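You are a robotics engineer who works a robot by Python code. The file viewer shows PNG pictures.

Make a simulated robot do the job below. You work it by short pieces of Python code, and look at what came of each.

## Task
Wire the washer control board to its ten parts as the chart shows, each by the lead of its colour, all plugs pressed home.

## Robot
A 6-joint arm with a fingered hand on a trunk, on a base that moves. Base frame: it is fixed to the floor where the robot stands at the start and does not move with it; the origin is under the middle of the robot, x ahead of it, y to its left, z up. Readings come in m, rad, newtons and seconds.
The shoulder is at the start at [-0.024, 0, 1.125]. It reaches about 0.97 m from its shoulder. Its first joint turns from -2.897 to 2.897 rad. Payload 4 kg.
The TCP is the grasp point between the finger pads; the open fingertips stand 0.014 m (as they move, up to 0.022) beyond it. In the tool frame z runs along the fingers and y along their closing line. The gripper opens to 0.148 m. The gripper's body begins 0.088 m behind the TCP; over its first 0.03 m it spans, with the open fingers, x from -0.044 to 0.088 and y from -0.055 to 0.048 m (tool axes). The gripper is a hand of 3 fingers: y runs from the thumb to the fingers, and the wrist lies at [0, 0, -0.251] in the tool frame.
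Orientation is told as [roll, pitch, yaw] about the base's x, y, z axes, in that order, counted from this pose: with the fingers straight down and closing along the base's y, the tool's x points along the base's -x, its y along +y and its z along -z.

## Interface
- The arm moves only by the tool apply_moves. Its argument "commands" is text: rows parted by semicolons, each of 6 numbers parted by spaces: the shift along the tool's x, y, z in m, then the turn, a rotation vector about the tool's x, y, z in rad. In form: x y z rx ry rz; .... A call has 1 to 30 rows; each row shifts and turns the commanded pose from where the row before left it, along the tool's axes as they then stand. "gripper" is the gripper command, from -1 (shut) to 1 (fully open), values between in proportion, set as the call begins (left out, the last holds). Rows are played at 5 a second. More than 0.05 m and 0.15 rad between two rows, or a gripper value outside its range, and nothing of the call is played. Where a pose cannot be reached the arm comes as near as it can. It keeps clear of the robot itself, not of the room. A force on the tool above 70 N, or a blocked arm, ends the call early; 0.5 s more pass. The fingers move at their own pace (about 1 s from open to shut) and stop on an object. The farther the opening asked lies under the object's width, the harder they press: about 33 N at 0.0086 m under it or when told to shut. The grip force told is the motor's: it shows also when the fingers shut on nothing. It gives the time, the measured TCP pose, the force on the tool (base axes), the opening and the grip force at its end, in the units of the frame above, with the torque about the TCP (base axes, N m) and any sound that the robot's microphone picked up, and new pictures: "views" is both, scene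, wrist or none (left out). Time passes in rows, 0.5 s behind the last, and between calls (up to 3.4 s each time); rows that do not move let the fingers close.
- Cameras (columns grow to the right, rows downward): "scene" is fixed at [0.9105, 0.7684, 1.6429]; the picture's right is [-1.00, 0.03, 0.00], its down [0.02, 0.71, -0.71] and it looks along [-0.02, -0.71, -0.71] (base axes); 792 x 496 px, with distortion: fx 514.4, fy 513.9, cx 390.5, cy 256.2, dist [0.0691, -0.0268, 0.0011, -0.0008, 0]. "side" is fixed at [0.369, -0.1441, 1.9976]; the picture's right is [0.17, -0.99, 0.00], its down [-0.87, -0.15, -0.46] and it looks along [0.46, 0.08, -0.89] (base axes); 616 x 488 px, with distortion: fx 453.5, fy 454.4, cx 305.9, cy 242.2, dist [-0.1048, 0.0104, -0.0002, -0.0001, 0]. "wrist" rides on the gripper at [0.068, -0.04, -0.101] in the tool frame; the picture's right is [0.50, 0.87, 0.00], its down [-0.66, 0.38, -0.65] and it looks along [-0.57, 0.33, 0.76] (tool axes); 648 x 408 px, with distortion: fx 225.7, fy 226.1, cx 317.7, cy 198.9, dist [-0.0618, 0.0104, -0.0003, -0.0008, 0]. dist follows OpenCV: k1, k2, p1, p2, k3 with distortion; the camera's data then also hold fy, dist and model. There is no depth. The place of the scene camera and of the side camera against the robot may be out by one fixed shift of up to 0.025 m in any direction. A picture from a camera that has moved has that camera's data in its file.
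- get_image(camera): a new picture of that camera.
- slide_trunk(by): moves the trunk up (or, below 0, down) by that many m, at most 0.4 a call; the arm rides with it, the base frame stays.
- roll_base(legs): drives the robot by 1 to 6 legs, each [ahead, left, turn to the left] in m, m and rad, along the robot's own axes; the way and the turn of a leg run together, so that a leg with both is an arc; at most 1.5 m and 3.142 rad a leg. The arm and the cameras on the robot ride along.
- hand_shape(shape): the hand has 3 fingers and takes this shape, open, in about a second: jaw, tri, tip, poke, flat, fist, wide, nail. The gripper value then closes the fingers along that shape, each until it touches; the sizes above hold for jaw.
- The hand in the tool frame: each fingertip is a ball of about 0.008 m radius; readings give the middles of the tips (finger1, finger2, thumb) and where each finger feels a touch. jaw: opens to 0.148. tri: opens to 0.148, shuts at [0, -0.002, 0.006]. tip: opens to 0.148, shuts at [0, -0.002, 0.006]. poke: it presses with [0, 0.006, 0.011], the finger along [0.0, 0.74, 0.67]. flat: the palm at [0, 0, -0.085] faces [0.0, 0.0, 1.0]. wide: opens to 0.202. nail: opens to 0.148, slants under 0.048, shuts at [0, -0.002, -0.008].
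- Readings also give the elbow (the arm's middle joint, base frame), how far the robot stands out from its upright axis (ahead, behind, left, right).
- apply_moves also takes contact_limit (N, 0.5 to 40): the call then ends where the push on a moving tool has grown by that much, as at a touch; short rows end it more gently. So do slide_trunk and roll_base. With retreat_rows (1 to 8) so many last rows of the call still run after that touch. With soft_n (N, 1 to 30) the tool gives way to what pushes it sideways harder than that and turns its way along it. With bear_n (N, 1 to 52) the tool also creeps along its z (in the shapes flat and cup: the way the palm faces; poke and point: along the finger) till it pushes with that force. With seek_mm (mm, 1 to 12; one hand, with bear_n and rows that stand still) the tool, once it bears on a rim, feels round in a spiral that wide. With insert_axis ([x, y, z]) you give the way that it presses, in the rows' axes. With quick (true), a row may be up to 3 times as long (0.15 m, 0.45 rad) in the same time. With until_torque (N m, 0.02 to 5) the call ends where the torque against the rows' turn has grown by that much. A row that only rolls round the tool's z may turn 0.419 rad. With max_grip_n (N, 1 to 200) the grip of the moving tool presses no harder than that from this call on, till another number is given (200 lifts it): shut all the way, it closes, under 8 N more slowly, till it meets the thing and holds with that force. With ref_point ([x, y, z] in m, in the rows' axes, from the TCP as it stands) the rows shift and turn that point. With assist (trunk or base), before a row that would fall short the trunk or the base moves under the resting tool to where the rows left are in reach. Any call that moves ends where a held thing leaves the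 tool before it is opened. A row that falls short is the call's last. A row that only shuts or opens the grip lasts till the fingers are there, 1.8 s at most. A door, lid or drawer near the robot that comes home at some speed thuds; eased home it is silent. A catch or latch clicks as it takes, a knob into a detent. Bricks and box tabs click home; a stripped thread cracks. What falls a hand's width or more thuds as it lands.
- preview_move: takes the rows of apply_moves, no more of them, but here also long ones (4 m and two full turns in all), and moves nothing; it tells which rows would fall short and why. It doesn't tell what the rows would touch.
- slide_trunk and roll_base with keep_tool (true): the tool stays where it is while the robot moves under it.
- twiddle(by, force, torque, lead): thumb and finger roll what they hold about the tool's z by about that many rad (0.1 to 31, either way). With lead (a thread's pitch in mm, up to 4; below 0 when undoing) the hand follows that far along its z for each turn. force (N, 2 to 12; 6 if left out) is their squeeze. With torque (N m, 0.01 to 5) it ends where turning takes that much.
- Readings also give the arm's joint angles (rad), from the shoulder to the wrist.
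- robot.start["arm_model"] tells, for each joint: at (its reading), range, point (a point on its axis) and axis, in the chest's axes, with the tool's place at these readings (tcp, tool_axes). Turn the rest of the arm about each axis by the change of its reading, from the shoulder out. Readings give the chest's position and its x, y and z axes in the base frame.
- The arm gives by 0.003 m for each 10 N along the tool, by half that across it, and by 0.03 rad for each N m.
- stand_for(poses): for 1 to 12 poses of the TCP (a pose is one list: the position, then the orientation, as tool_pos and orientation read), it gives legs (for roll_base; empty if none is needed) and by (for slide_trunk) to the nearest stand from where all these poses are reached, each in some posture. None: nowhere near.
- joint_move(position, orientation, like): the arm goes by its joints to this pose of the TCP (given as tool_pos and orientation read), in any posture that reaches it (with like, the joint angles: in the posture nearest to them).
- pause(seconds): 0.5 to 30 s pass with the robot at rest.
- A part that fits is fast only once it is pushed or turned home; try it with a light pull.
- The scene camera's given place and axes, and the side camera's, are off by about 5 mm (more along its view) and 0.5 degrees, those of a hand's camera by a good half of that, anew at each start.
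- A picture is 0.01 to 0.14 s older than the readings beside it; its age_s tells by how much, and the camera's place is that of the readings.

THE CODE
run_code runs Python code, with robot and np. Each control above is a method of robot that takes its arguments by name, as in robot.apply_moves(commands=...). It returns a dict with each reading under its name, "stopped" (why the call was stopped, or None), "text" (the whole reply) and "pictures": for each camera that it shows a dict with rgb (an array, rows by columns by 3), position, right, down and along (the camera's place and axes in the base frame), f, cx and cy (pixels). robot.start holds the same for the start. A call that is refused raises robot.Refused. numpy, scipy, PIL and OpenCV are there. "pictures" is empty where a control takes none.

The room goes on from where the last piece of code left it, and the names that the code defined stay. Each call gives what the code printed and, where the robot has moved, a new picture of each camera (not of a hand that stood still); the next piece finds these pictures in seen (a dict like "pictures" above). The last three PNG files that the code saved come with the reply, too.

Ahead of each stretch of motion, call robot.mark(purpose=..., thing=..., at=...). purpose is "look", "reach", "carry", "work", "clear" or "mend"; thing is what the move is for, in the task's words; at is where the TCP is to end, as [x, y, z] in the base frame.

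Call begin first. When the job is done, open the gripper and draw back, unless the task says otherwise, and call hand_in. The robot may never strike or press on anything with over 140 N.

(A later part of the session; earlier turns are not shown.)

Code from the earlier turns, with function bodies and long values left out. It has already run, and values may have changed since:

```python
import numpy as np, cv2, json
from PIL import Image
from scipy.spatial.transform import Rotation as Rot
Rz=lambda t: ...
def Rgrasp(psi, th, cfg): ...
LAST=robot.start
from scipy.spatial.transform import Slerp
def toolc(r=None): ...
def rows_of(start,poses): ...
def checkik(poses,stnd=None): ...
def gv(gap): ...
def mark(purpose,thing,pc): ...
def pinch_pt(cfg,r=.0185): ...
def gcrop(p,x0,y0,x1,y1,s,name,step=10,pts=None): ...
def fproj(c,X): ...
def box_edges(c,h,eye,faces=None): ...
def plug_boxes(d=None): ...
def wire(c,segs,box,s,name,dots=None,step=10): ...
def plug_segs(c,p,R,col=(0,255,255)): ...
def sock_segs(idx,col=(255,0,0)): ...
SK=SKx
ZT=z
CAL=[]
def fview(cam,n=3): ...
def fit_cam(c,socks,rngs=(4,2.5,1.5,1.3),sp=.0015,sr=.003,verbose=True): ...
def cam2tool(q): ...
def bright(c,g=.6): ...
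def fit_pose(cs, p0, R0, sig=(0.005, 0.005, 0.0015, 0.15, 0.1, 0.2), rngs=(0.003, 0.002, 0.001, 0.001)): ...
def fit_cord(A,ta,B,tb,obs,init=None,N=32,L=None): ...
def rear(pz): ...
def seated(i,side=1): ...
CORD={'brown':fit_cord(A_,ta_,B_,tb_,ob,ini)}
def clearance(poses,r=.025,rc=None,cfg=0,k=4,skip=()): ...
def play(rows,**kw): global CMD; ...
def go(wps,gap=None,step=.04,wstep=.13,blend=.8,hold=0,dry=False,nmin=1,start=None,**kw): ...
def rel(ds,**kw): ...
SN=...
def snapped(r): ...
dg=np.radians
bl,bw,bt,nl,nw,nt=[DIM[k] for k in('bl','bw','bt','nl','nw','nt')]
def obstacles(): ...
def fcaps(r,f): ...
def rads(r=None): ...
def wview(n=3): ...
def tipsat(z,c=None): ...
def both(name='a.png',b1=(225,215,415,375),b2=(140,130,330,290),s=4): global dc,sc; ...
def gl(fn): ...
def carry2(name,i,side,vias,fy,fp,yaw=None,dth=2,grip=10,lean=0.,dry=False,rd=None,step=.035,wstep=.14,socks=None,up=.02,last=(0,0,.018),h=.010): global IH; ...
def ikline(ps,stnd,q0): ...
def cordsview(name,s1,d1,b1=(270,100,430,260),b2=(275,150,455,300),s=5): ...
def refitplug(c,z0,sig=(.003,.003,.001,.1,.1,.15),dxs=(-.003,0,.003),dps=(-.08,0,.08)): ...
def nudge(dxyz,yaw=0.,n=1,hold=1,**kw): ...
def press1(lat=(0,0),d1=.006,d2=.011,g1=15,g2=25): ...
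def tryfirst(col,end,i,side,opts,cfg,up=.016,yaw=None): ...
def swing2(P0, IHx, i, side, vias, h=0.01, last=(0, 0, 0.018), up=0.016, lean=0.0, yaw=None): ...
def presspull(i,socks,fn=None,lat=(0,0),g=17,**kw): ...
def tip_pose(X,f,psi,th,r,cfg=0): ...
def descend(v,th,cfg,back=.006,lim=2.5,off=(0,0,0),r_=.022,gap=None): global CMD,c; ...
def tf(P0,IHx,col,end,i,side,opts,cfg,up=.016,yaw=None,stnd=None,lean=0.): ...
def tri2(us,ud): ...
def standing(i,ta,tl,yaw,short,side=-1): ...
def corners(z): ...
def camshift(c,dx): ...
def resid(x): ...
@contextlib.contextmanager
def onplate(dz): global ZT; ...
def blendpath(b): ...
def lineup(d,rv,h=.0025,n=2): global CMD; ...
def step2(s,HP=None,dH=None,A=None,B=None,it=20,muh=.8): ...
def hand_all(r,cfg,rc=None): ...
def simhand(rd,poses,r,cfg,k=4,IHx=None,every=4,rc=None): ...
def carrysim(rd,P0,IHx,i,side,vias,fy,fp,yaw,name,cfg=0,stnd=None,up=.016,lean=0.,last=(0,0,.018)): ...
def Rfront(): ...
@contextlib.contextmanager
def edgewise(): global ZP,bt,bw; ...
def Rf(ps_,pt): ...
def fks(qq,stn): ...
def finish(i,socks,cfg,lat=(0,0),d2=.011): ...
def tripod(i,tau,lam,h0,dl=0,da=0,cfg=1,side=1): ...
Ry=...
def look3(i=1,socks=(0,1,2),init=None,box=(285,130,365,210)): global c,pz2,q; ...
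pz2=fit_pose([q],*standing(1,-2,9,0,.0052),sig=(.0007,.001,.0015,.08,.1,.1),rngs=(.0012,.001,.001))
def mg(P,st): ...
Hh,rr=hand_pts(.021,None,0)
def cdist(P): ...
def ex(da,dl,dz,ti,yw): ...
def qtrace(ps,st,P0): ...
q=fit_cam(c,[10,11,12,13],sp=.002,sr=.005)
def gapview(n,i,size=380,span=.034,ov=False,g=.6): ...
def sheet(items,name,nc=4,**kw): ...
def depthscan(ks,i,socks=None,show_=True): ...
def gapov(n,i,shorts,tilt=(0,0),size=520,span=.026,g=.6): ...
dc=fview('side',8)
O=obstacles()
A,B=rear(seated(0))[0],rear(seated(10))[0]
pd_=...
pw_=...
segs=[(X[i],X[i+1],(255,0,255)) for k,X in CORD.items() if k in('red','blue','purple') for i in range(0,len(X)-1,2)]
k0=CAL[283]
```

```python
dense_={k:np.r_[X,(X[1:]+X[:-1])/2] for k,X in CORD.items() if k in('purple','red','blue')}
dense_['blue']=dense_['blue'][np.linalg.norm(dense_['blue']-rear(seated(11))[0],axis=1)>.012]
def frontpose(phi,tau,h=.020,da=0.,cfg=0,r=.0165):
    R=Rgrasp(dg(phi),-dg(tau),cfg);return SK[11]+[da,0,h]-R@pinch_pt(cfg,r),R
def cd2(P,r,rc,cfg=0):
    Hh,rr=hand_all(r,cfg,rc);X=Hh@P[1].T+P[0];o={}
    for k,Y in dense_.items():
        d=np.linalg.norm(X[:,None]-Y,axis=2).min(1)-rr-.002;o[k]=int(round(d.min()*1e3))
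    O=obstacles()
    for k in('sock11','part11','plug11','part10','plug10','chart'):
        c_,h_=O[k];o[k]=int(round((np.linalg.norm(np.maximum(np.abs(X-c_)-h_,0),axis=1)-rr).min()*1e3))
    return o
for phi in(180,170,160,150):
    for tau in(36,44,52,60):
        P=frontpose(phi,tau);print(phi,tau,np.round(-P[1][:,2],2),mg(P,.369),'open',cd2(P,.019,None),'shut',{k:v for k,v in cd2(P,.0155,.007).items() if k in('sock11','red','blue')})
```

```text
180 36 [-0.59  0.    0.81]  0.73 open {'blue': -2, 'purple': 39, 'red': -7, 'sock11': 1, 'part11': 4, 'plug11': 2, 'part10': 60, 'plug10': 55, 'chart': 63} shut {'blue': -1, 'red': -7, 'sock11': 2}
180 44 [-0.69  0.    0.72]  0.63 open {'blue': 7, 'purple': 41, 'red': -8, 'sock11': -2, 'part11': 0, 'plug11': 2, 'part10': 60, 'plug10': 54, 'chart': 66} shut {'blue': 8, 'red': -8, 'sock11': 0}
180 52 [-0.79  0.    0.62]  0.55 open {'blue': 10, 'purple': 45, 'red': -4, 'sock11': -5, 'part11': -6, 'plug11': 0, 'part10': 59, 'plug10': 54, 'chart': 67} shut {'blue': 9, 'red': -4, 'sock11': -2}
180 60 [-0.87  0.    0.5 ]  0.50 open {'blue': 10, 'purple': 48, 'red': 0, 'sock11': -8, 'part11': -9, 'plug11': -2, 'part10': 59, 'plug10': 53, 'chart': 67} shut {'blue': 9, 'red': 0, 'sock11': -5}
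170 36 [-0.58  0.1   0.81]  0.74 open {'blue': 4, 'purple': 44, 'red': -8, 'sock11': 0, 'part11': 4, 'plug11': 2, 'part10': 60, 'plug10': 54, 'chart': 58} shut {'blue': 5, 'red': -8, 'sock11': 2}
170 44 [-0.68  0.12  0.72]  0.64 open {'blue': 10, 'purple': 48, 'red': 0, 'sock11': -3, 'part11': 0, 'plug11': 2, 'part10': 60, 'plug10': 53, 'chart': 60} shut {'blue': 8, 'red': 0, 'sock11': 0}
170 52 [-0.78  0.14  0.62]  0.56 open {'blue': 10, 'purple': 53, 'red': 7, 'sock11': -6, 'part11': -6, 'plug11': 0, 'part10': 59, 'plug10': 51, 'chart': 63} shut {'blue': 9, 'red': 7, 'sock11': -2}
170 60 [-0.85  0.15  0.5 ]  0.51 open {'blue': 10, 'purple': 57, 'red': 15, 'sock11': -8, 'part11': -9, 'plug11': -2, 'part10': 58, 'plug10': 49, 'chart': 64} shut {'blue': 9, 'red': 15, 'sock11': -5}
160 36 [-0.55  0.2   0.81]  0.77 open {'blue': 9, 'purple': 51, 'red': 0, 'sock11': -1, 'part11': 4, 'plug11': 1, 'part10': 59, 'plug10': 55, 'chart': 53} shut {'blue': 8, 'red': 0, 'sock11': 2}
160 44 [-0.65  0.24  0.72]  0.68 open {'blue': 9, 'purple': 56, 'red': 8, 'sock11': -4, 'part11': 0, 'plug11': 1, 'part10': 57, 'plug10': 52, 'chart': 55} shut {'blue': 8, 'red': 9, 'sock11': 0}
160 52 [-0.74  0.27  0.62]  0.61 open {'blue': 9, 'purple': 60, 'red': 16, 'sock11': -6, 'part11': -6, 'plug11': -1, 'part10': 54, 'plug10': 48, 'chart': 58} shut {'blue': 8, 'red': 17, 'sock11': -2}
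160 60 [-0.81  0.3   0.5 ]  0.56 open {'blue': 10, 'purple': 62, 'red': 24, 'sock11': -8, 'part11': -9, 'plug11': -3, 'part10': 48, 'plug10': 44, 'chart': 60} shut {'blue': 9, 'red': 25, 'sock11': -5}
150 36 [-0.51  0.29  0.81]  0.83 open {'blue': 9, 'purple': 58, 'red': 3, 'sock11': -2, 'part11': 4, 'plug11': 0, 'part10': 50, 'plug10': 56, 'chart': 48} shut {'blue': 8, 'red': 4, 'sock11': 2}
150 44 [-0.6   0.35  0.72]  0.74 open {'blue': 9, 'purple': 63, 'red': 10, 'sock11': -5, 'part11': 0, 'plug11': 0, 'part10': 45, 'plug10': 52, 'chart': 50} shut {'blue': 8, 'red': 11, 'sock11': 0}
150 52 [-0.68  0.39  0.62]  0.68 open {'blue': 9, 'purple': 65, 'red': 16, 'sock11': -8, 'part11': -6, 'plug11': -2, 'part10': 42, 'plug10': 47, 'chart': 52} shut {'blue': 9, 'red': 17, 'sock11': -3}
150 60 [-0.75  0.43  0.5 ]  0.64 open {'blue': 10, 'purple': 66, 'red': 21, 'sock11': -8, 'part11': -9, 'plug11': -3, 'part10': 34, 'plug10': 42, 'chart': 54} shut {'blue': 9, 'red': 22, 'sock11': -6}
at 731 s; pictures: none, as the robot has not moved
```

```python
CMD=cam2tool(q)
Pg=frontpose(168,36,h=.0215,da=.0015,r=.0165);Pp=(Pg[0]+[-.034,.003,.008],Pg[1])
Rm=lambda t:Rz(dg(78)*t)@CMD[1]
sl=Slerp([0,1],Rot.from_matrix([CMD[1],Pg[1]]));Rm=lambda t:sl(t).as_matrix()
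wps=[(np.array([.10,.485,ZT+.14]),Rm(.25)),(np.array([.065,.44,ZT+.122]),Rm(.7)),(np.array([.075,.378,ZT+.102]),Rm(1.)),Pp]
ps=go(wps,step=.03,wstep=.14,dry=True)
for P in ps+[Pg]: print(np.round(P[0]-[0,0,ZT],3),'cam',np.round(Hh[42]@P[1].T+P[0]-[0,0,ZT],3),cd2(P,.021,None))
print(clearance(ps+[Pg],r=.021,cfg=0,k=6))
```

```text
13 rows margin 0.50 reach 0.687 jump 0.25
[0.132 0.487 0.142] cam [0.199 0.594 0.201] {'blue': 127, 'purple': 206, 'red': 30, 'sock11': 130, 'part11': 128, 'plug11': 124, 'part10': 66, 'plug10': 49, 'chart': 38}
[0.117 0.486 0.141] cam [0.17 0.6  0.2 ] {'blue': 129, 'purple': 205, 'red': 34, 'sock11': 130, 'part11': 126, 'plug11': 125, 'part10': 65, 'plug10': 50, 'chart': 54}
[0.103 0.484 0.14 ] cam [0.141 0.603 0.199] {'blue': 130, 'purple': 201, 'red': 39, 'sock11': 129, 'part11': 123, 'plug11': 125, 'part10': 64, 'plug10': 51, 'chart': 70}
[0.093 0.476 0.137] cam [0.116 0.6   0.196] {'blue': 126, 'purple': 194, 'red': 42, 'sock11': 124, 'part11': 116, 'plug11': 120, 'part10': 62, 'plug10': 51, 'chart': 83}
[0.086 0.467 0.133] cam [0.092 0.592 0.192] {'blue': 118, 'purple': 182, 'red': 43, 'sock11': 117, 'part11': 108, 'plug11': 113, 'part10': 60, 'plug10': 50, 'chart': 93}
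[0.078 0.457 0.129] cam [0.069 0.582 0.189] {'blue': 112, 'purple': 168, 'red': 46, 'sock11': 110, 'part11': 100, 'plug11': 106, 'part10': 62, 'plug10': 52, 'chart': 105}
[0.071 0.448 0.125] cam [0.045 0.57  0.185] {'blue': 107, 'purple': 154, 'red': 51, 'sock11': 105, 'part11': 93, 'plug11': 101, 'part10': 65, 'plug10': 55, 'chart': 115}
[0.067 0.435 0.12 ] cam [0.026 0.553 0.181] {'blue': 99, 'purple': 138, 'red': 53, 'sock11': 96, 'part11': 83, 'plug11': 93, 'part10': 62, 'plug10': 57, 'chart': 122}
[0.069 0.416 0.114] cam [0.013 0.528 0.175] {'blue': 84, 'purple': 118, 'red': 52, 'sock11': 82, 'part11': 69, 'plug11': 78, 'part10': 56, 'plug10': 56, 'chart': 123}
[0.072 0.397 0.108] cam [0.003 0.5   0.169] {'blue': 68, 'purple': 99, 'red': 44, 'sock11': 68, 'part11': 56, 'plug11': 64, 'part10': 53, 'plug10': 58, 'chart': 123}
[0.081 0.378 0.102] cam [-0.001  0.472  0.164] {'blue': 46, 'purple': 83, 'red': 21, 'sock11': 55, 'part11': 45, 'plug11': 49, 'part10': 54, 'plug10': 58, 'chart': 118}
[0.099 0.362 0.097] cam [0.018 0.456 0.159] {'blue': 27, 'purple': 70, 'red': 5, 'sock11': 35, 'part11': 28, 'plug11': 29, 'part10': 60, 'plug10': 56, 'chart': 99}
[0.111 0.355 0.095] cam [0.03  0.449 0.157] {'blue': 18, 'purple': 64, 'red': -2, 'sock11': 26, 'part11': 18, 'plug11': 16, 'part10': 64, 'plug10': 57, 'chart': 88}
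[0.145 0.352 0.087] cam [0.064 0.446 0.149] {'blue': 3, 'purple': 44, 'red': -7, 'sock11': 0, 'part11': 5, 'plug11': 3, 'part10': 61, 'plug10': 54, 'chart': 55}
[((-2.4, 13, 23), 'cord red'), ((0.5, 13, 24), 'sock11'), ((3.2, 13, 21), 'cord blue'), ((3.3, 13, 0), 'plug11'), ((4.5, 13, 24), 'part11'), ((37.8, 0, 8), 'chart')]
at 731 s; pictures: none, as the robot has not moved
```

```python
Pg=frontpose(166,36,h=.0215,da=.0015,r=.0165);Pp=(Pg[0]+[-.032,.003,.006],Pg[1]);sl=Slerp([0,1],Rot.from_matrix([CMD[1],Pg[1]]))
wps=[(np.array([.10,.485,ZT+.138]),Rm(.25)),(np.array([.068,.44,ZT+.118]),Rm(.7)),(np.array([.078,.38,ZT+.098]),Rm(1.)),Pp]
mark('mend','blue lead, plug in cold valve',Pp[0]);r=go(wps,step=.03,wstep=.14,hold=1,gap=.026)
c=wview(8);q=fit_cam(c,[11,12,13],rngs=(6,4,2.5,1.5,1.3),sp=.002,sr=.005)
u=fproj(q,SK[11][None])[0];box=(int(u[0])-45,int(u[1])-35,int(u[0])+55,int(u[1])+55)
Image.fromarray(np.hstack([gcrop(dict(q,rgb=bright(q,.7)),*box,8,None,10),wire(dict(q,rgb=bright(q,.7)),sock_segs([11,12])+plug_segs(q,*standing(11,-2,-2,0,.003)),box,8,None,step=10)])).save('a.png')
both('b.png',(180,190,380,400),(150,90,350,300),4)
```

```text
13 rows margin 0.50 reach 0.685 jump 0.26
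t 734.0 tcp [0.1127 0.3539 0.9525] F [-0.3 -0.2  0.4] gap 0.0281 grip 0.1 |  | 
    stops so far: 2
    off command mm [-0.3 -1.6 -0.4]
cam fit mm [-0.6809  0.9486 -1.0292] rot [-0.0039 -0.0002 -0.0012] n 84 rms 0.70
at 734 s; pictures: scene, wrist, side, a.png, b.png
```

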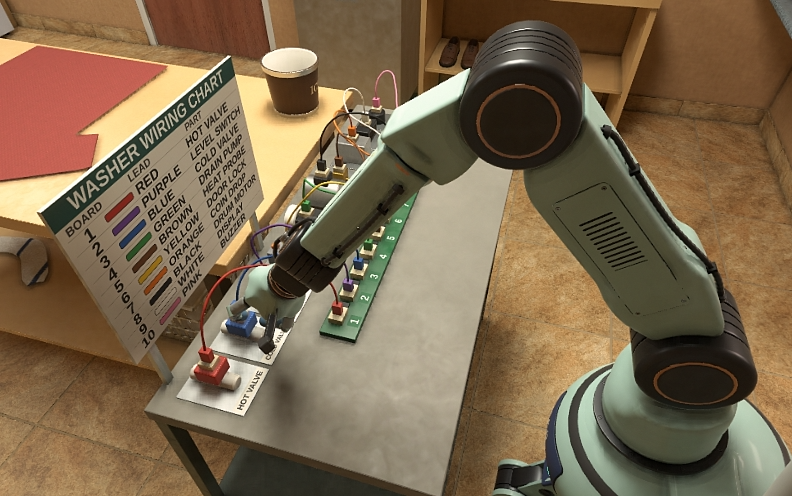

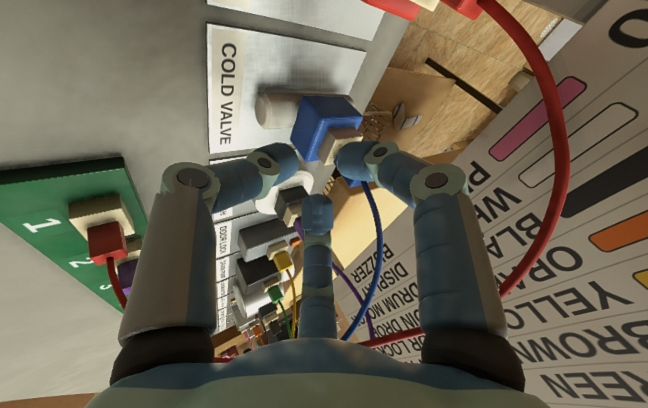

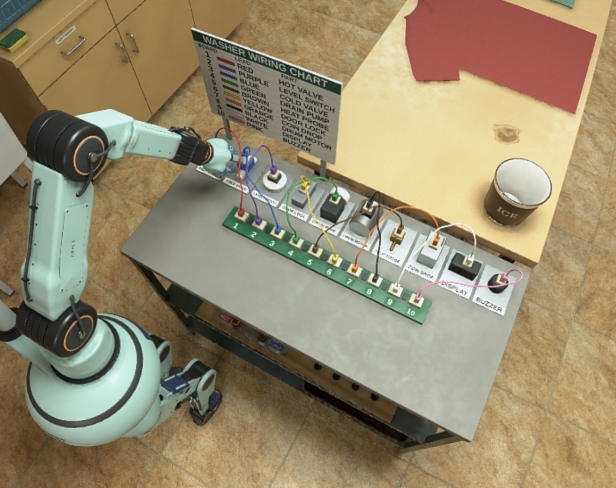

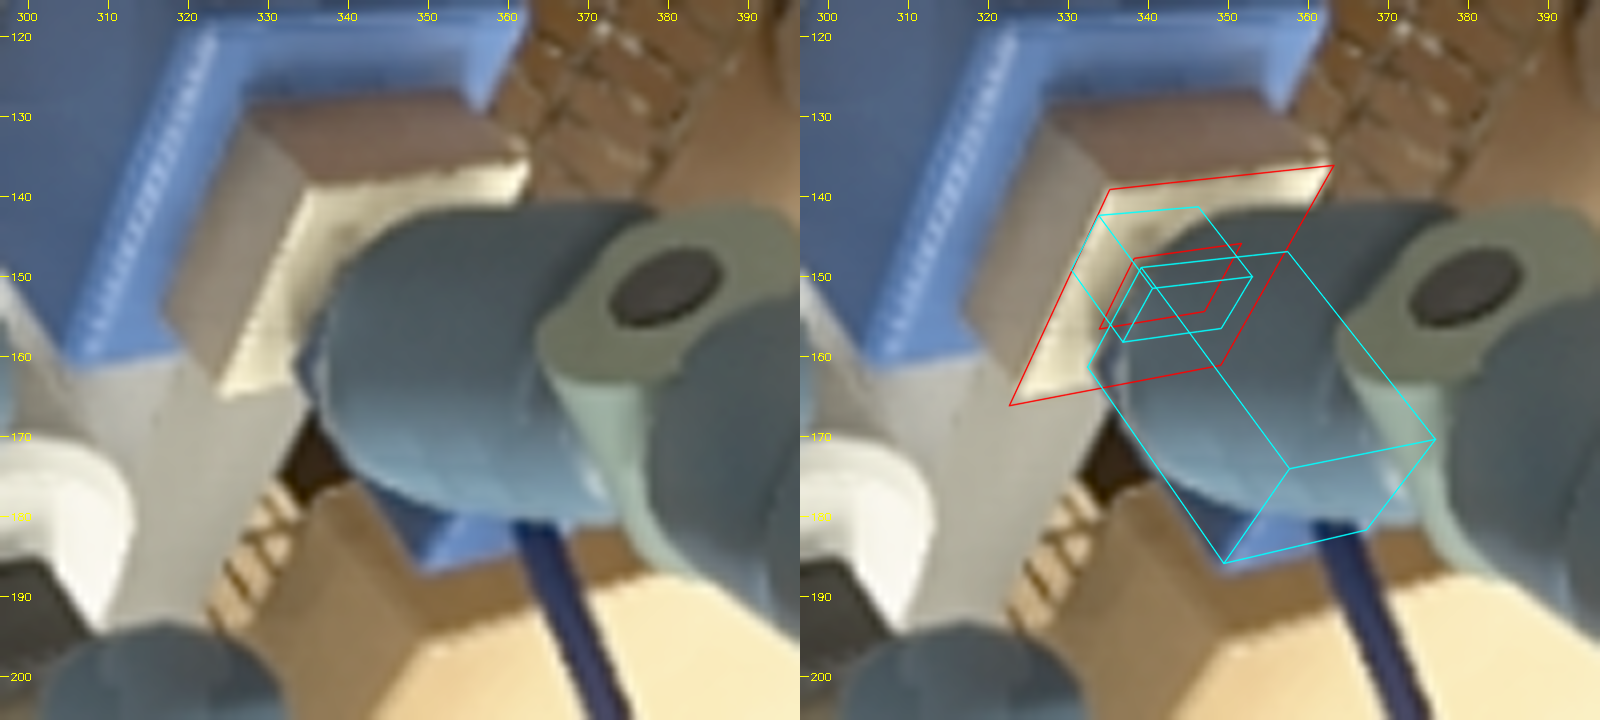

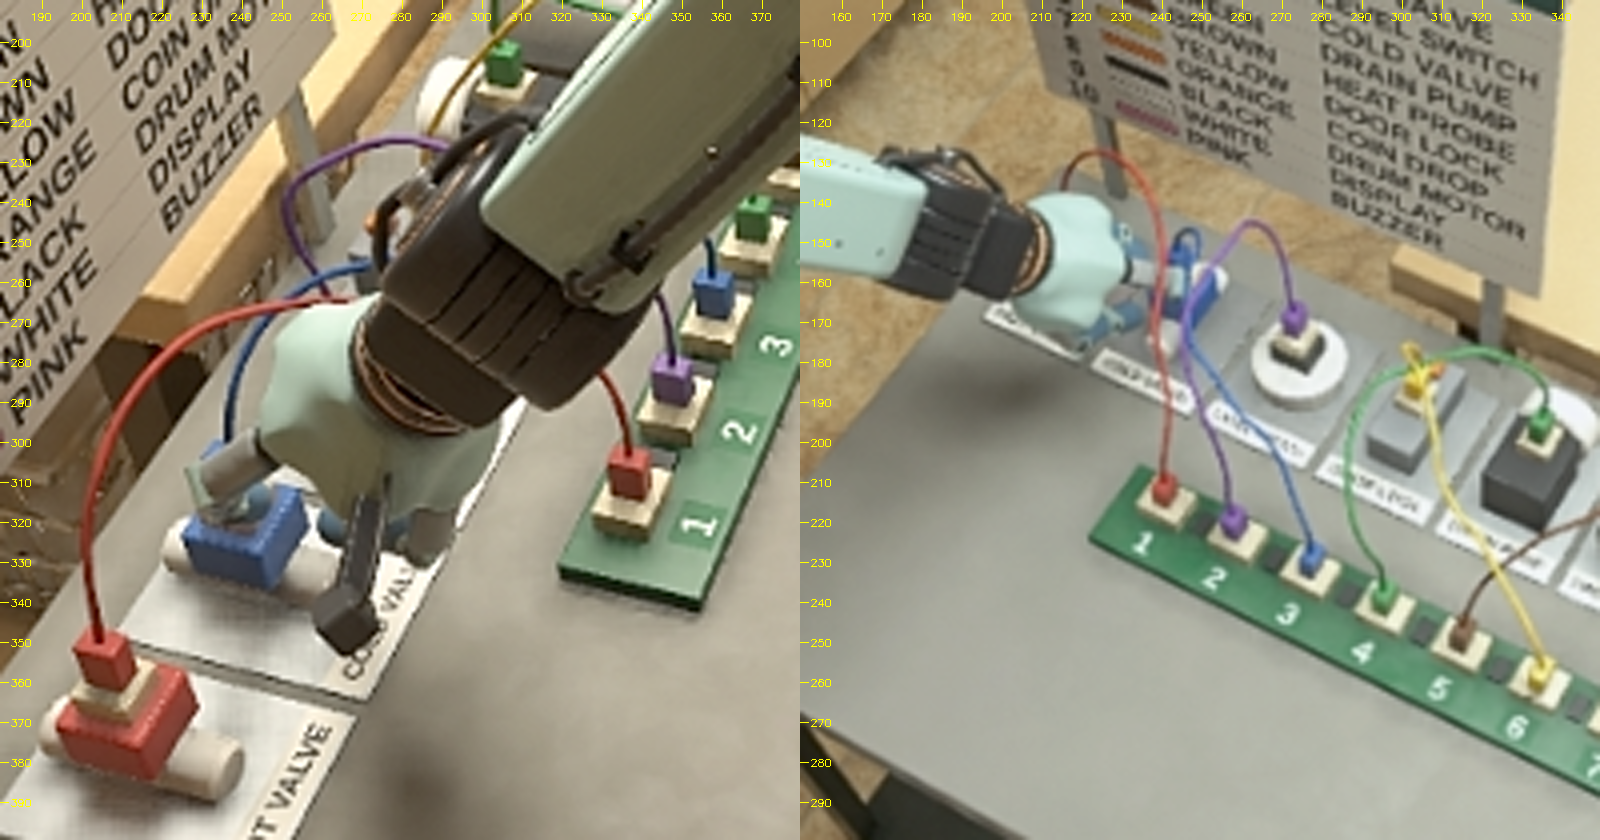

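```python
print(LAST['time_s'],toolc()[0],cam2tool(q)[0],Pg[0])
CMD=cam2tool(q)
mark('mend','blue lead, plug in cold valve',Pg[0])
r=go([(Pg[0]+[-.010,0,.003],Pg[1]),Pg],step=.009,contact_limit=4)
c=wview(8);q=fit_cam(c,[11,12,13],rngs=(6,4,2.5,1.5,1.3),sp=.002,sr=.005);q=fit_cam(q,[11],rngs=(1.5,1.3),sp=.001,sr=.001);p,R=cam2tool(q)
print('tips-slot',np.round((np.array(LAST['fingertips'])@R.T+p-SK[11])*1e3,1).tolist())
u=fproj(q,SK[11][None])[0];box=(int(u[0])-35,int(u[1])-28,int(u[0])+55,int(u[1])+62)
Image.fromarray(np.hstack([gcrop(dict(q,rgb=bright(q,.7)),*box,8,None,10),wire(dict(q,rgb=bright(q,.7)),sock_segs([11])+plug_segs(q,*standing(11,-2,-2,0,.003)),box,8,None,step=10)])).save('a.png')
```

```text
734.0 [0.1127 0.3539 0.9525] [0.1121 0.3545 0.9524] [0.145  0.3525 0.9469]
5 rows margin 0.66 reach 0.509 jump 0.08
t 735.9 tcp [0.1452 0.3507 0.9486] F [0.  0.  0.3] gap 0.0281 grip 0.1 |  | 
    stops so far: 2
    off command mm [ 0.3 -1.8  1.7]
cam fit mm [-0.2289  1.0387 -0.9748] rot [-0.0053 -0.0023 -0.002 ] n 102 rms 0.72
cam fit mm [ 0.1176 -0.0794 -0.0947] rot [ 0.     -0.0001 -0.    ] n 18 rms 0.64
tips-slot [[7.0, 17.4, 24.0], [-2.1, -18.7, 24.6], [-22.2, 4.9, 6.3]]
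at 736 s; pictures: scene, wrist, side, a.png
```

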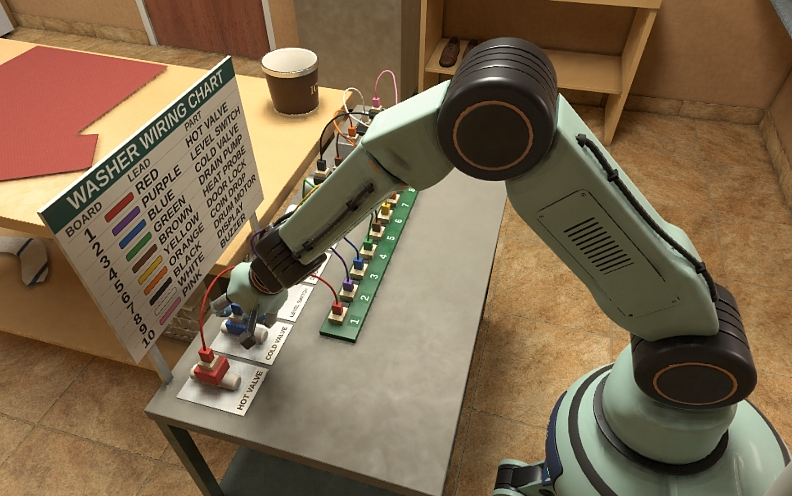

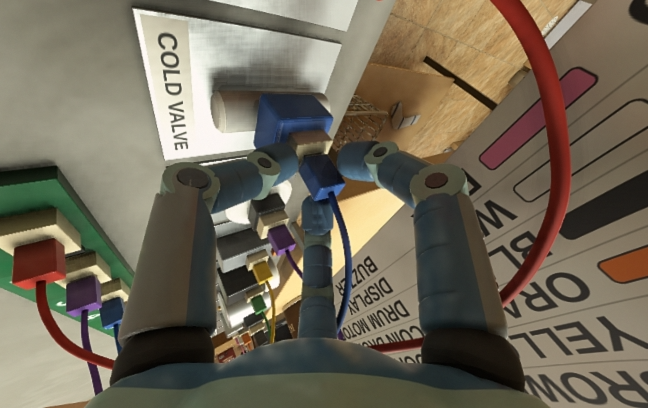

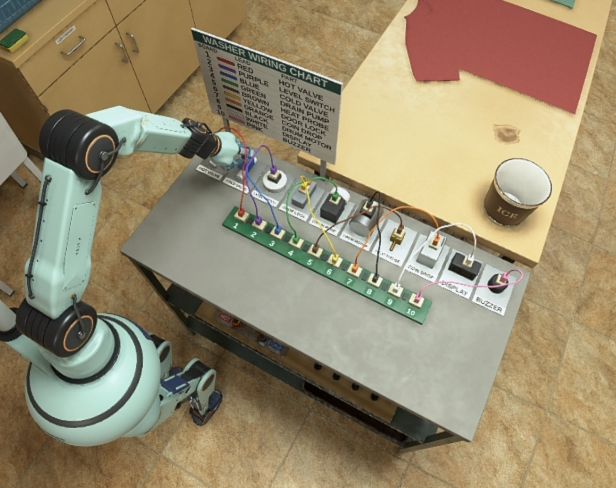

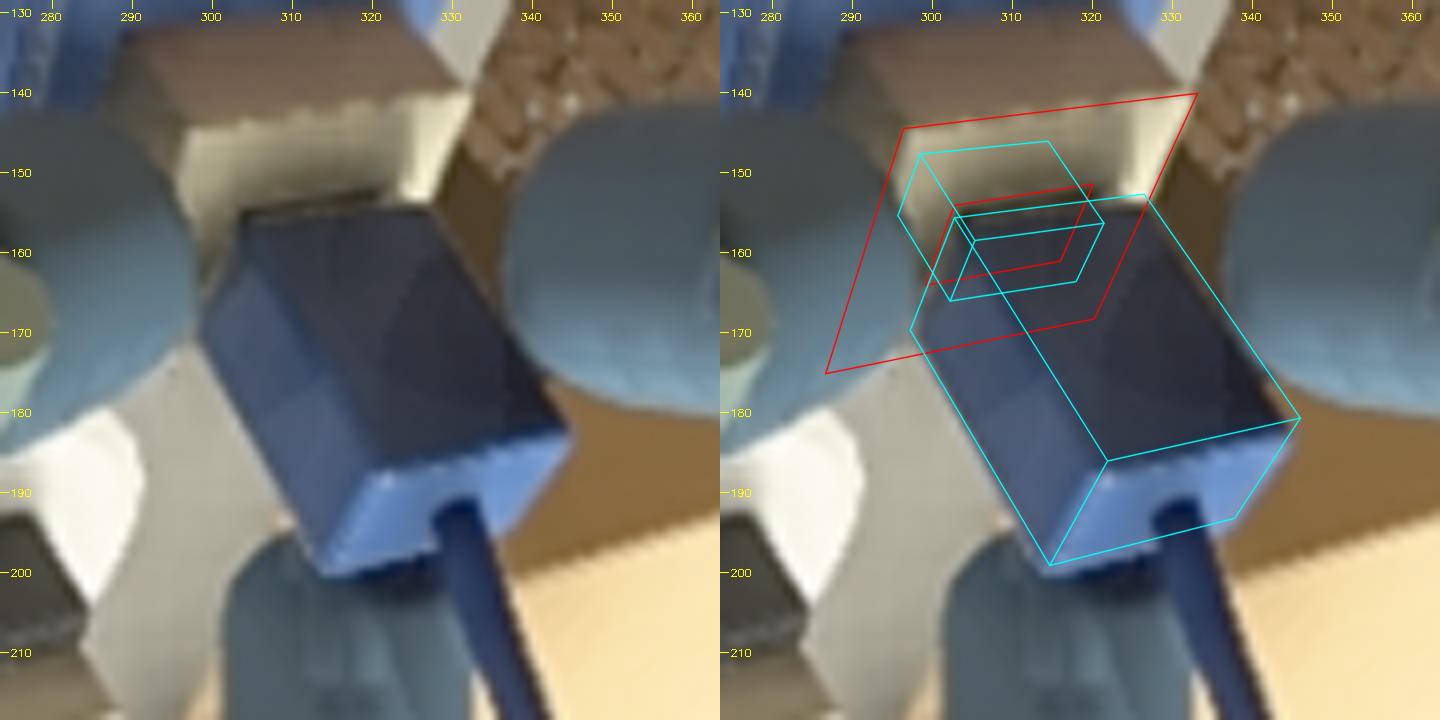

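```python
CMD=cam2tool(q);cpre=c
r=rel([[-.0003,0,-.0014],[0,0,0],[0,0,0]],gripper=gv(.003),max_grip_n=8);print(rads())
c=wview(5);q=fit_cam(c,[11,12,13],rngs=(4,2.5,1.5,1.3),sp=.002,sr=.005,verbose=False);p,R=cam2tool(q);tp=(np.array(LAST['fingertips'])@R.T+p-SK[11])*1e3;print('tips-slot',np.round(tp,1).tolist())
box=(278,128,368,218);Image.fromarray(np.hstack([gcrop(dict(k,rgb=bright(k,.7)),*box,8,None,10) for k in(cpre,c)])).save('a.png')
```

```text
t 737.0 tcp [0.143  0.3508 0.9469] F [-1.7  0.1  0.8] gap 0.0144 grip 8.2 |  | 
    tips [[0.0127, 0.0065, 0.0055], [-0.0128, 0.0059, 0.0059], [-0.0002, -0.0153, 0.0058]] touch [[0.0072, 0.007, 0.0076], [-0.0067, 0.0048, 0.0037], [0.0059, -0.0151, 0.0141]]
    stops so far: 2
    off command mm [-1.7 -0.6  0.2]
r [14.3 14.1 15.3] touch [1, 1, 1]
tips-slot [[1.1, 12.6, 20.3], [-5.3, -12.1, 19.8], [-18.9, 4.2, 7.3]]
at 737 s; pictures: scene, wrist, side, a.png
```

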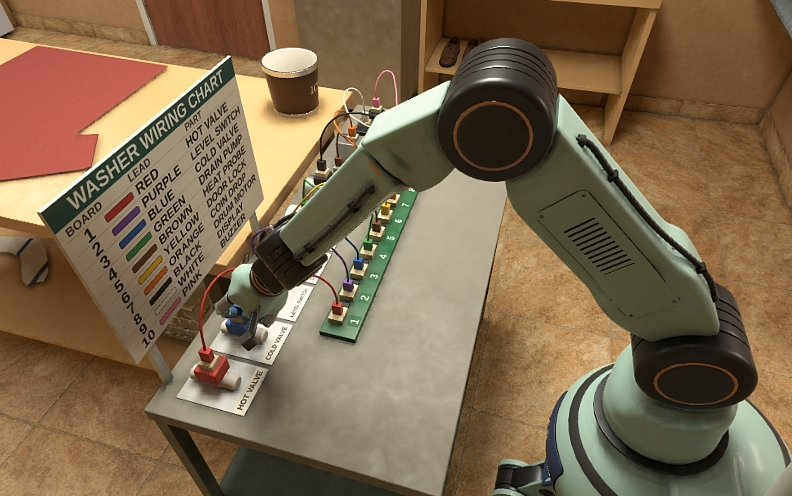

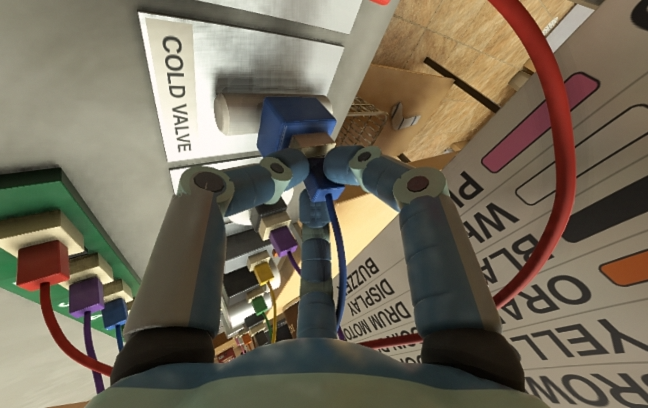

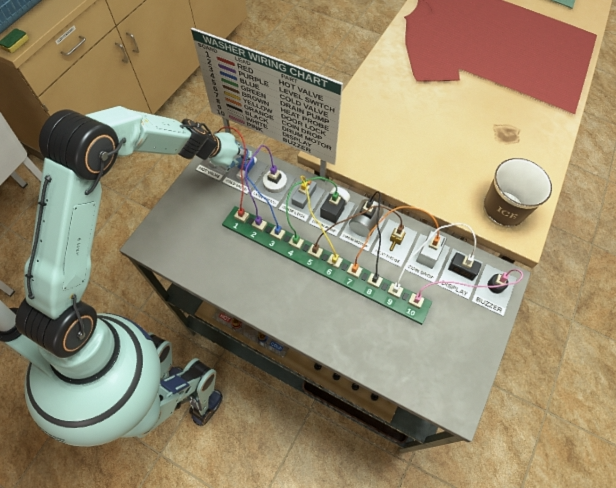

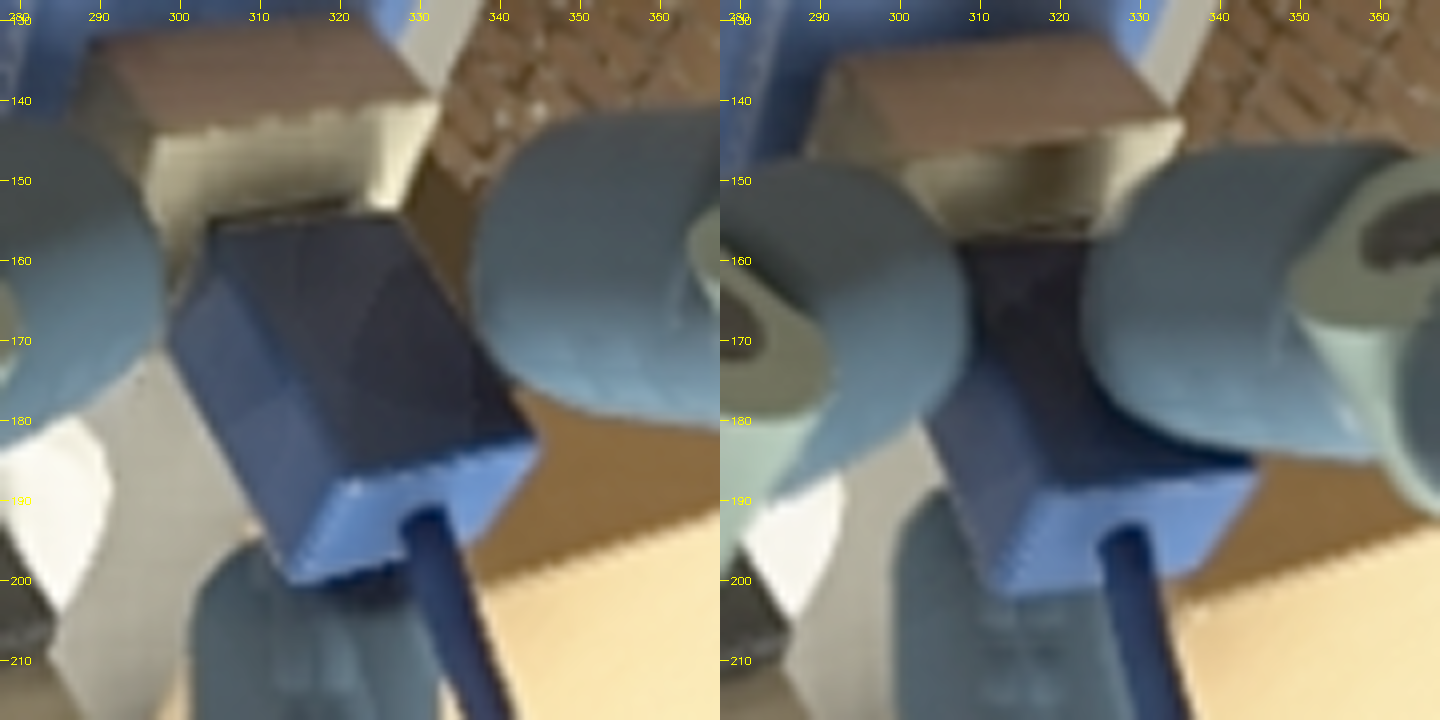

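```python
cpre=c
r=rel([[.0018,0,0],[.0018,0,-.0008],[0,0,0]],gripper=gv(.0),max_grip_n=18);print('snap',snapped(r),rads())
def lookb(init):
    global c,q,pz2
    c=wview(6);q=fit_cam(c,[11,12,13],rngs=(4,2.5,1.5,1.3),sp=.002,sr=.005,verbose=False);q=fit_cam(q,[11],rngs=(1.5,1.3),sp=.001,sr=.001,verbose=False);p,R=cam2tool(q)
    print('tips-slot',np.round((np.array(LAST['fingertips'])@R.T+p-SK[11])*1e3,1).tolist())
    pz2=fit_pose([q],*init,sig=(.0007,.0007,.002,.1,.08,.08),rngs=(.002,.0015,.001,.001));n_=pz2[0]+pz2[1][:,0]*(bl/2+nl)-SK[11];print('nose',np.round(n_*1e3,1),'short %.1f'%((n_[2]+nl)*1e3),'tilt',np.round(np.degrees(-pz2[1][:2,0]),1))
    box=(283,130,358,210);Image.fromarray(np.hstack([gcrop(dict(cpre,rgb=bright(cpre,.7)),*box,7,None,10),gcrop(dict(q,rgb=bright(q,.7)),*box,7,None,10),wire(dict(q,rgb=bright(q,.7)),sock_segs([11])+plug_segs(q,*pz2),box,7,None,step=10)])).save('a.png')
lookb(standing(11,-3,-1,0,.0033))
```

```text
t 738.0 tcp [0.1412 0.351  0.9459] F [-10.1  -2.4   2.6] gap 0.0123 grip 17.8 |  | 
    tips [[0.0119, 0.0014, 0.0053], [-0.0107, 0.0043, 0.0047], [-0.0002, -0.0142, 0.0075]] touch [[0.0078, 0.0027, 0.0071], [-0.0059, 0.0028, 0.0042], [0.0041, -0.0139, 0.0131]]
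    stops so far: 2
    off command mm [-7.1 -0.4 -0. ]
snap False r [12.  11.5 14.2] touch [1, 1, 1]
tips-slot [[-4.0, 13.1, 17.2], [-7.5, -9.3, 19.5], [-18.0, 4.1, 6.4]]
pose [0.1533 0.3506 0.0808] nose dir [ 0.0398  0.0119 -0.9991] psi 0.291 width dir [ 0.9905 -0.1318  0.0379] rms 0.82
nose [ 0.8  0.8 -5.8] short 3.5 tilt [-2.3 -0.7]
at 738 s; pictures: scene, wrist, side, a.png
```

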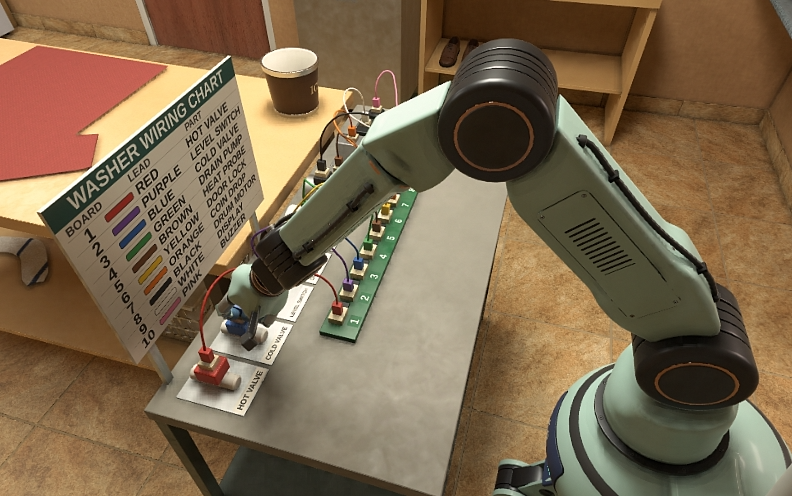

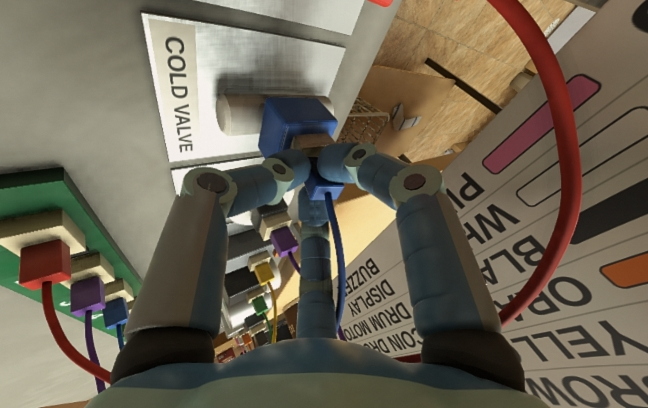

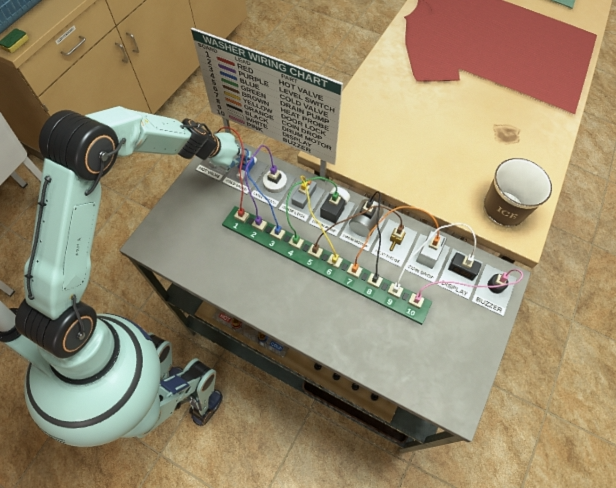

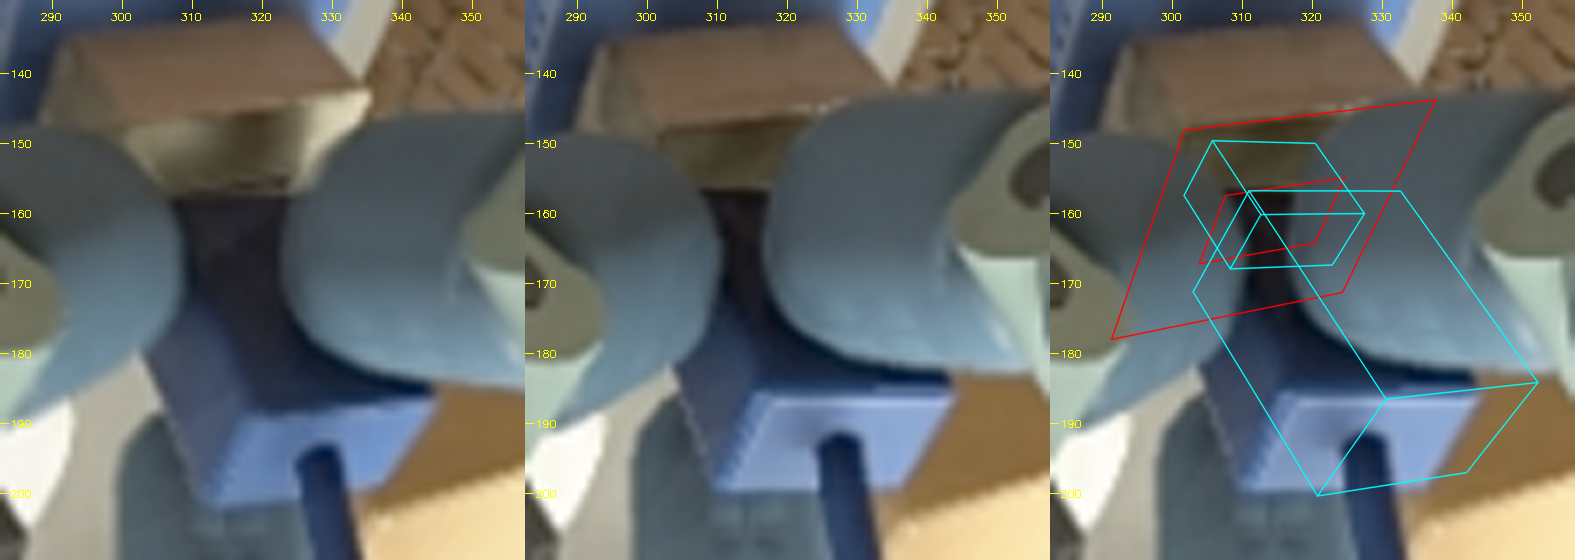

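```python
for ta in(-11,-15):
    pz2=fit_pose([q],*standing(11,ta,0,0,.003),sig=(.0007,.0007,.002,.1,.08,.08),rngs=(.0015,.001,.001));n_=pz2[0]+pz2[1][:,0]*(bl/2+nl)-SK[11];print('nose',np.round(n_*1e3,1),'short %.1f'%((n_[2]+nl)*1e3),'tilt',np.round(np.degrees(-pz2[1][:2,0]),1),tipsat(pz2,q))
box=(283,130,358,210);Image.fromarray(np.hstack([gcrop(dict(q,rgb=bright(q,.6)),*box,10,None,10),wire(dict(q,rgb=bright(q,.6)),sock_segs([11])+plug_segs(q,*pz2),box,10,None,step=10)])).save('a.png')
for phi,tau in((166,36),(166,28),(166,22),(158,28),(158,22),(150,24),(172,26)):
    P=frontpose(phi,tau,h=.0215,da=.003);print(phi,tau,mg(P,.369),'open',cd2(P,.019,None),'thumb',np.round((fcaps(.0165,'th')[0][0]@P[1].T+P[0]-SK[11])*1e3,1))
```

```text
pose [0.1498 0.3498 0.0796] nose dir [ 0.2354 -0.0033 -0.9719] psi -0.014 width dir [ 0.9714 -0.0301  0.2354] rms 0.63
nose [ 1.3 -0.3 -6.5] short 2.9 tilt [-13.5   0.2] [[-3.3, 0.0, -13.4], [-6.3, -2.1, 9.1], [4.0, -15.8, -3.8]]
pose [0.1494 0.3501 0.0799] nose dir [ 0.2469 -0.0068 -0.969 ] psi -0.027 width dir [ 0.9683 -0.0384  0.247 ] rms 0.55
nose [ 1.2 -0.  -6.1] short 3.3 tilt [-14.1   0.4] [[-3.0, 0.2, -13.0], [-5.9, -1.7, 9.5], [4.1, -15.6, -3.4]]
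166 36  0.76 open {'blue': 4, 'purple': 45, 'red': -6, 'sock11': -1, 'part11': 6, 'plug11': 1, 'part10': 62, 'plug10': 55, 'chart': 53} thumb [-16.8   4.9   6.7]
166 28  0.88 open {'blue': -5, 'purple': 41, 'red': -7, 'sock11': 2, 'part11': 9, 'plug11': 2, 'part10': 62, 'plug10': 56, 'chart': 51} thumb [-18.6   5.4   9.6]
166 22  0.99 open {'blue': -10, 'purple': 39, 'red': -6, 'sock11': 5, 'part11': 12, 'plug11': 2, 'part10': 62, 'plug10': 57, 'chart': 48} thumb [-19.7   5.7  12. ]
158 28  0.91 open {'blue': 0, 'purple': 46, 'red': -10, 'sock11': 2, 'part11': 9, 'plug11': 1, 'part10': 60, 'plug10': 57, 'chart': 46} thumb [-17.7   8.4   9.6]
158 22  1.01 open {'blue': -6, 'purple': 42, 'red': -9, 'sock11': 5, 'part11': 12, 'plug11': 1, 'part10': 61, 'plug10': 59, 'chart': 43} thumb [-18.7   8.8  12. ]
150 24  1.01 open {'blue': 0, 'purple': 48, 'red': -10, 'sock11': 3, 'part11': 11, 'plug11': 0, 'part10': 55, 'plug10': 61, 'chart': 39} thumb [-17.   11.5  11.2]
172 26  0.91 open {'blue': -9, 'purple': 38, 'red': -1, 'sock11': 4, 'part11': 10, 'plug11': 2, 'part10': 61, 'plug10': 56, 'chart': 53} thumb [-19.5   3.2  10.4]
at 738 s; pictures: a.png
```

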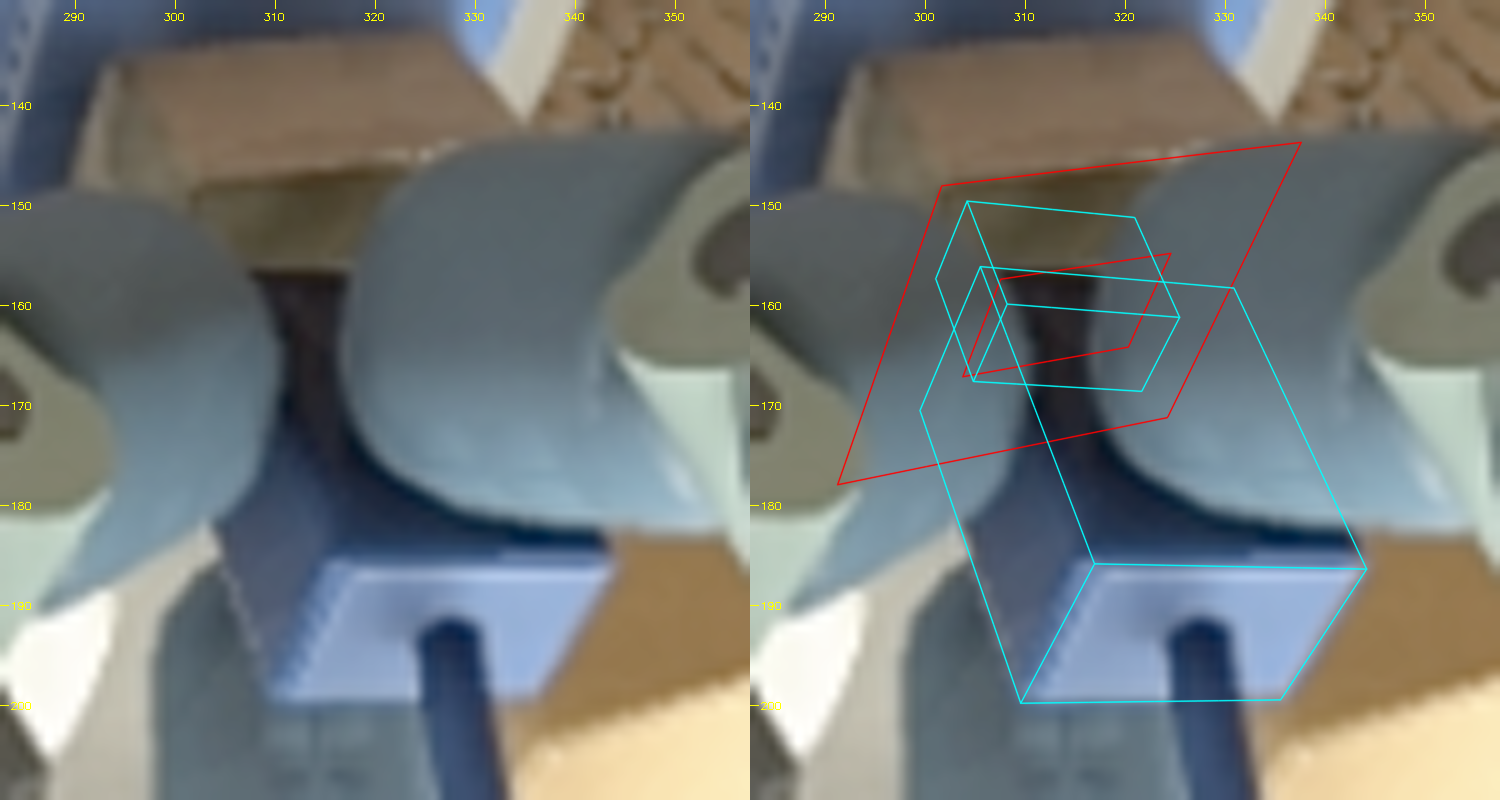

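```python
cpre=c;p,R=toolc();pc,_R=cam2tool(q);N=SK[11]+[.0008,0,-.004]+(p-pc);p0=p+[.001,0,0];ps=[]
for t in(.3,.7,1.):
    Q=Ry(dg(12.5)*t);ps.append((N+Q@(p0-N)+[0,0,-.0005*t],Q@R))
print(checkik(ps),cd2((ps[-1][0]-(p-pc),ps[-1][1]),.014,.012))
r=play(rows_of(CMD,ps)+[np.zeros(6)],gripper=gv(.003),max_grip_n=12);print('snap',snapped(r),rads())
lookb(standing(11,-1,0,0,.003))
```

```text
margin 0.83 reach 0.563 jump 0.47 {'blue': -10, 'purple': 44, 'red': -5, 'sock11': 3, 'part11': 12, 'plug11': -4, 'part10': 61, 'plug10': 55, 'chart': 49}
t 739.2 tcp [0.1466 0.3503 0.9473] F [-0.8  0.5  1.2] gap 0.0108 grip 12.2 |  | 
    tips [[0.0133, 0.0009, 0.0043], [-0.0092, 0.0057, 0.0047], [-0.0004, -0.0096, 0.0031]] touch [[0.0071, 0.0028, 0.0055], [-0.0059, 0.0054, 0.0059], [0.0007, -0.0051, 0.0058]]
    stops so far: 2
    off command mm [-1.2 -0.7  0.2]
snap False r [13.3 10.8  9.6] touch [1, 1, 1]
tips-slot [[-2.4, 14.6, 18.5], [-3.0, -8.3, 21.1], [-15.3, 3.4, 16.0]]
pose [0.153  0.3503 0.081 ] nose dir [ 0.0529 -0.0208 -0.9984] psi -0.374 width dir [ 0.9981 -0.0291  0.0535] rms 0.37
nose [ 0.8 -0.2 -5.6] short 3.7 tilt [-3.   1.2]
at 739 s; pictures: scene, wrist, side, a.png
```

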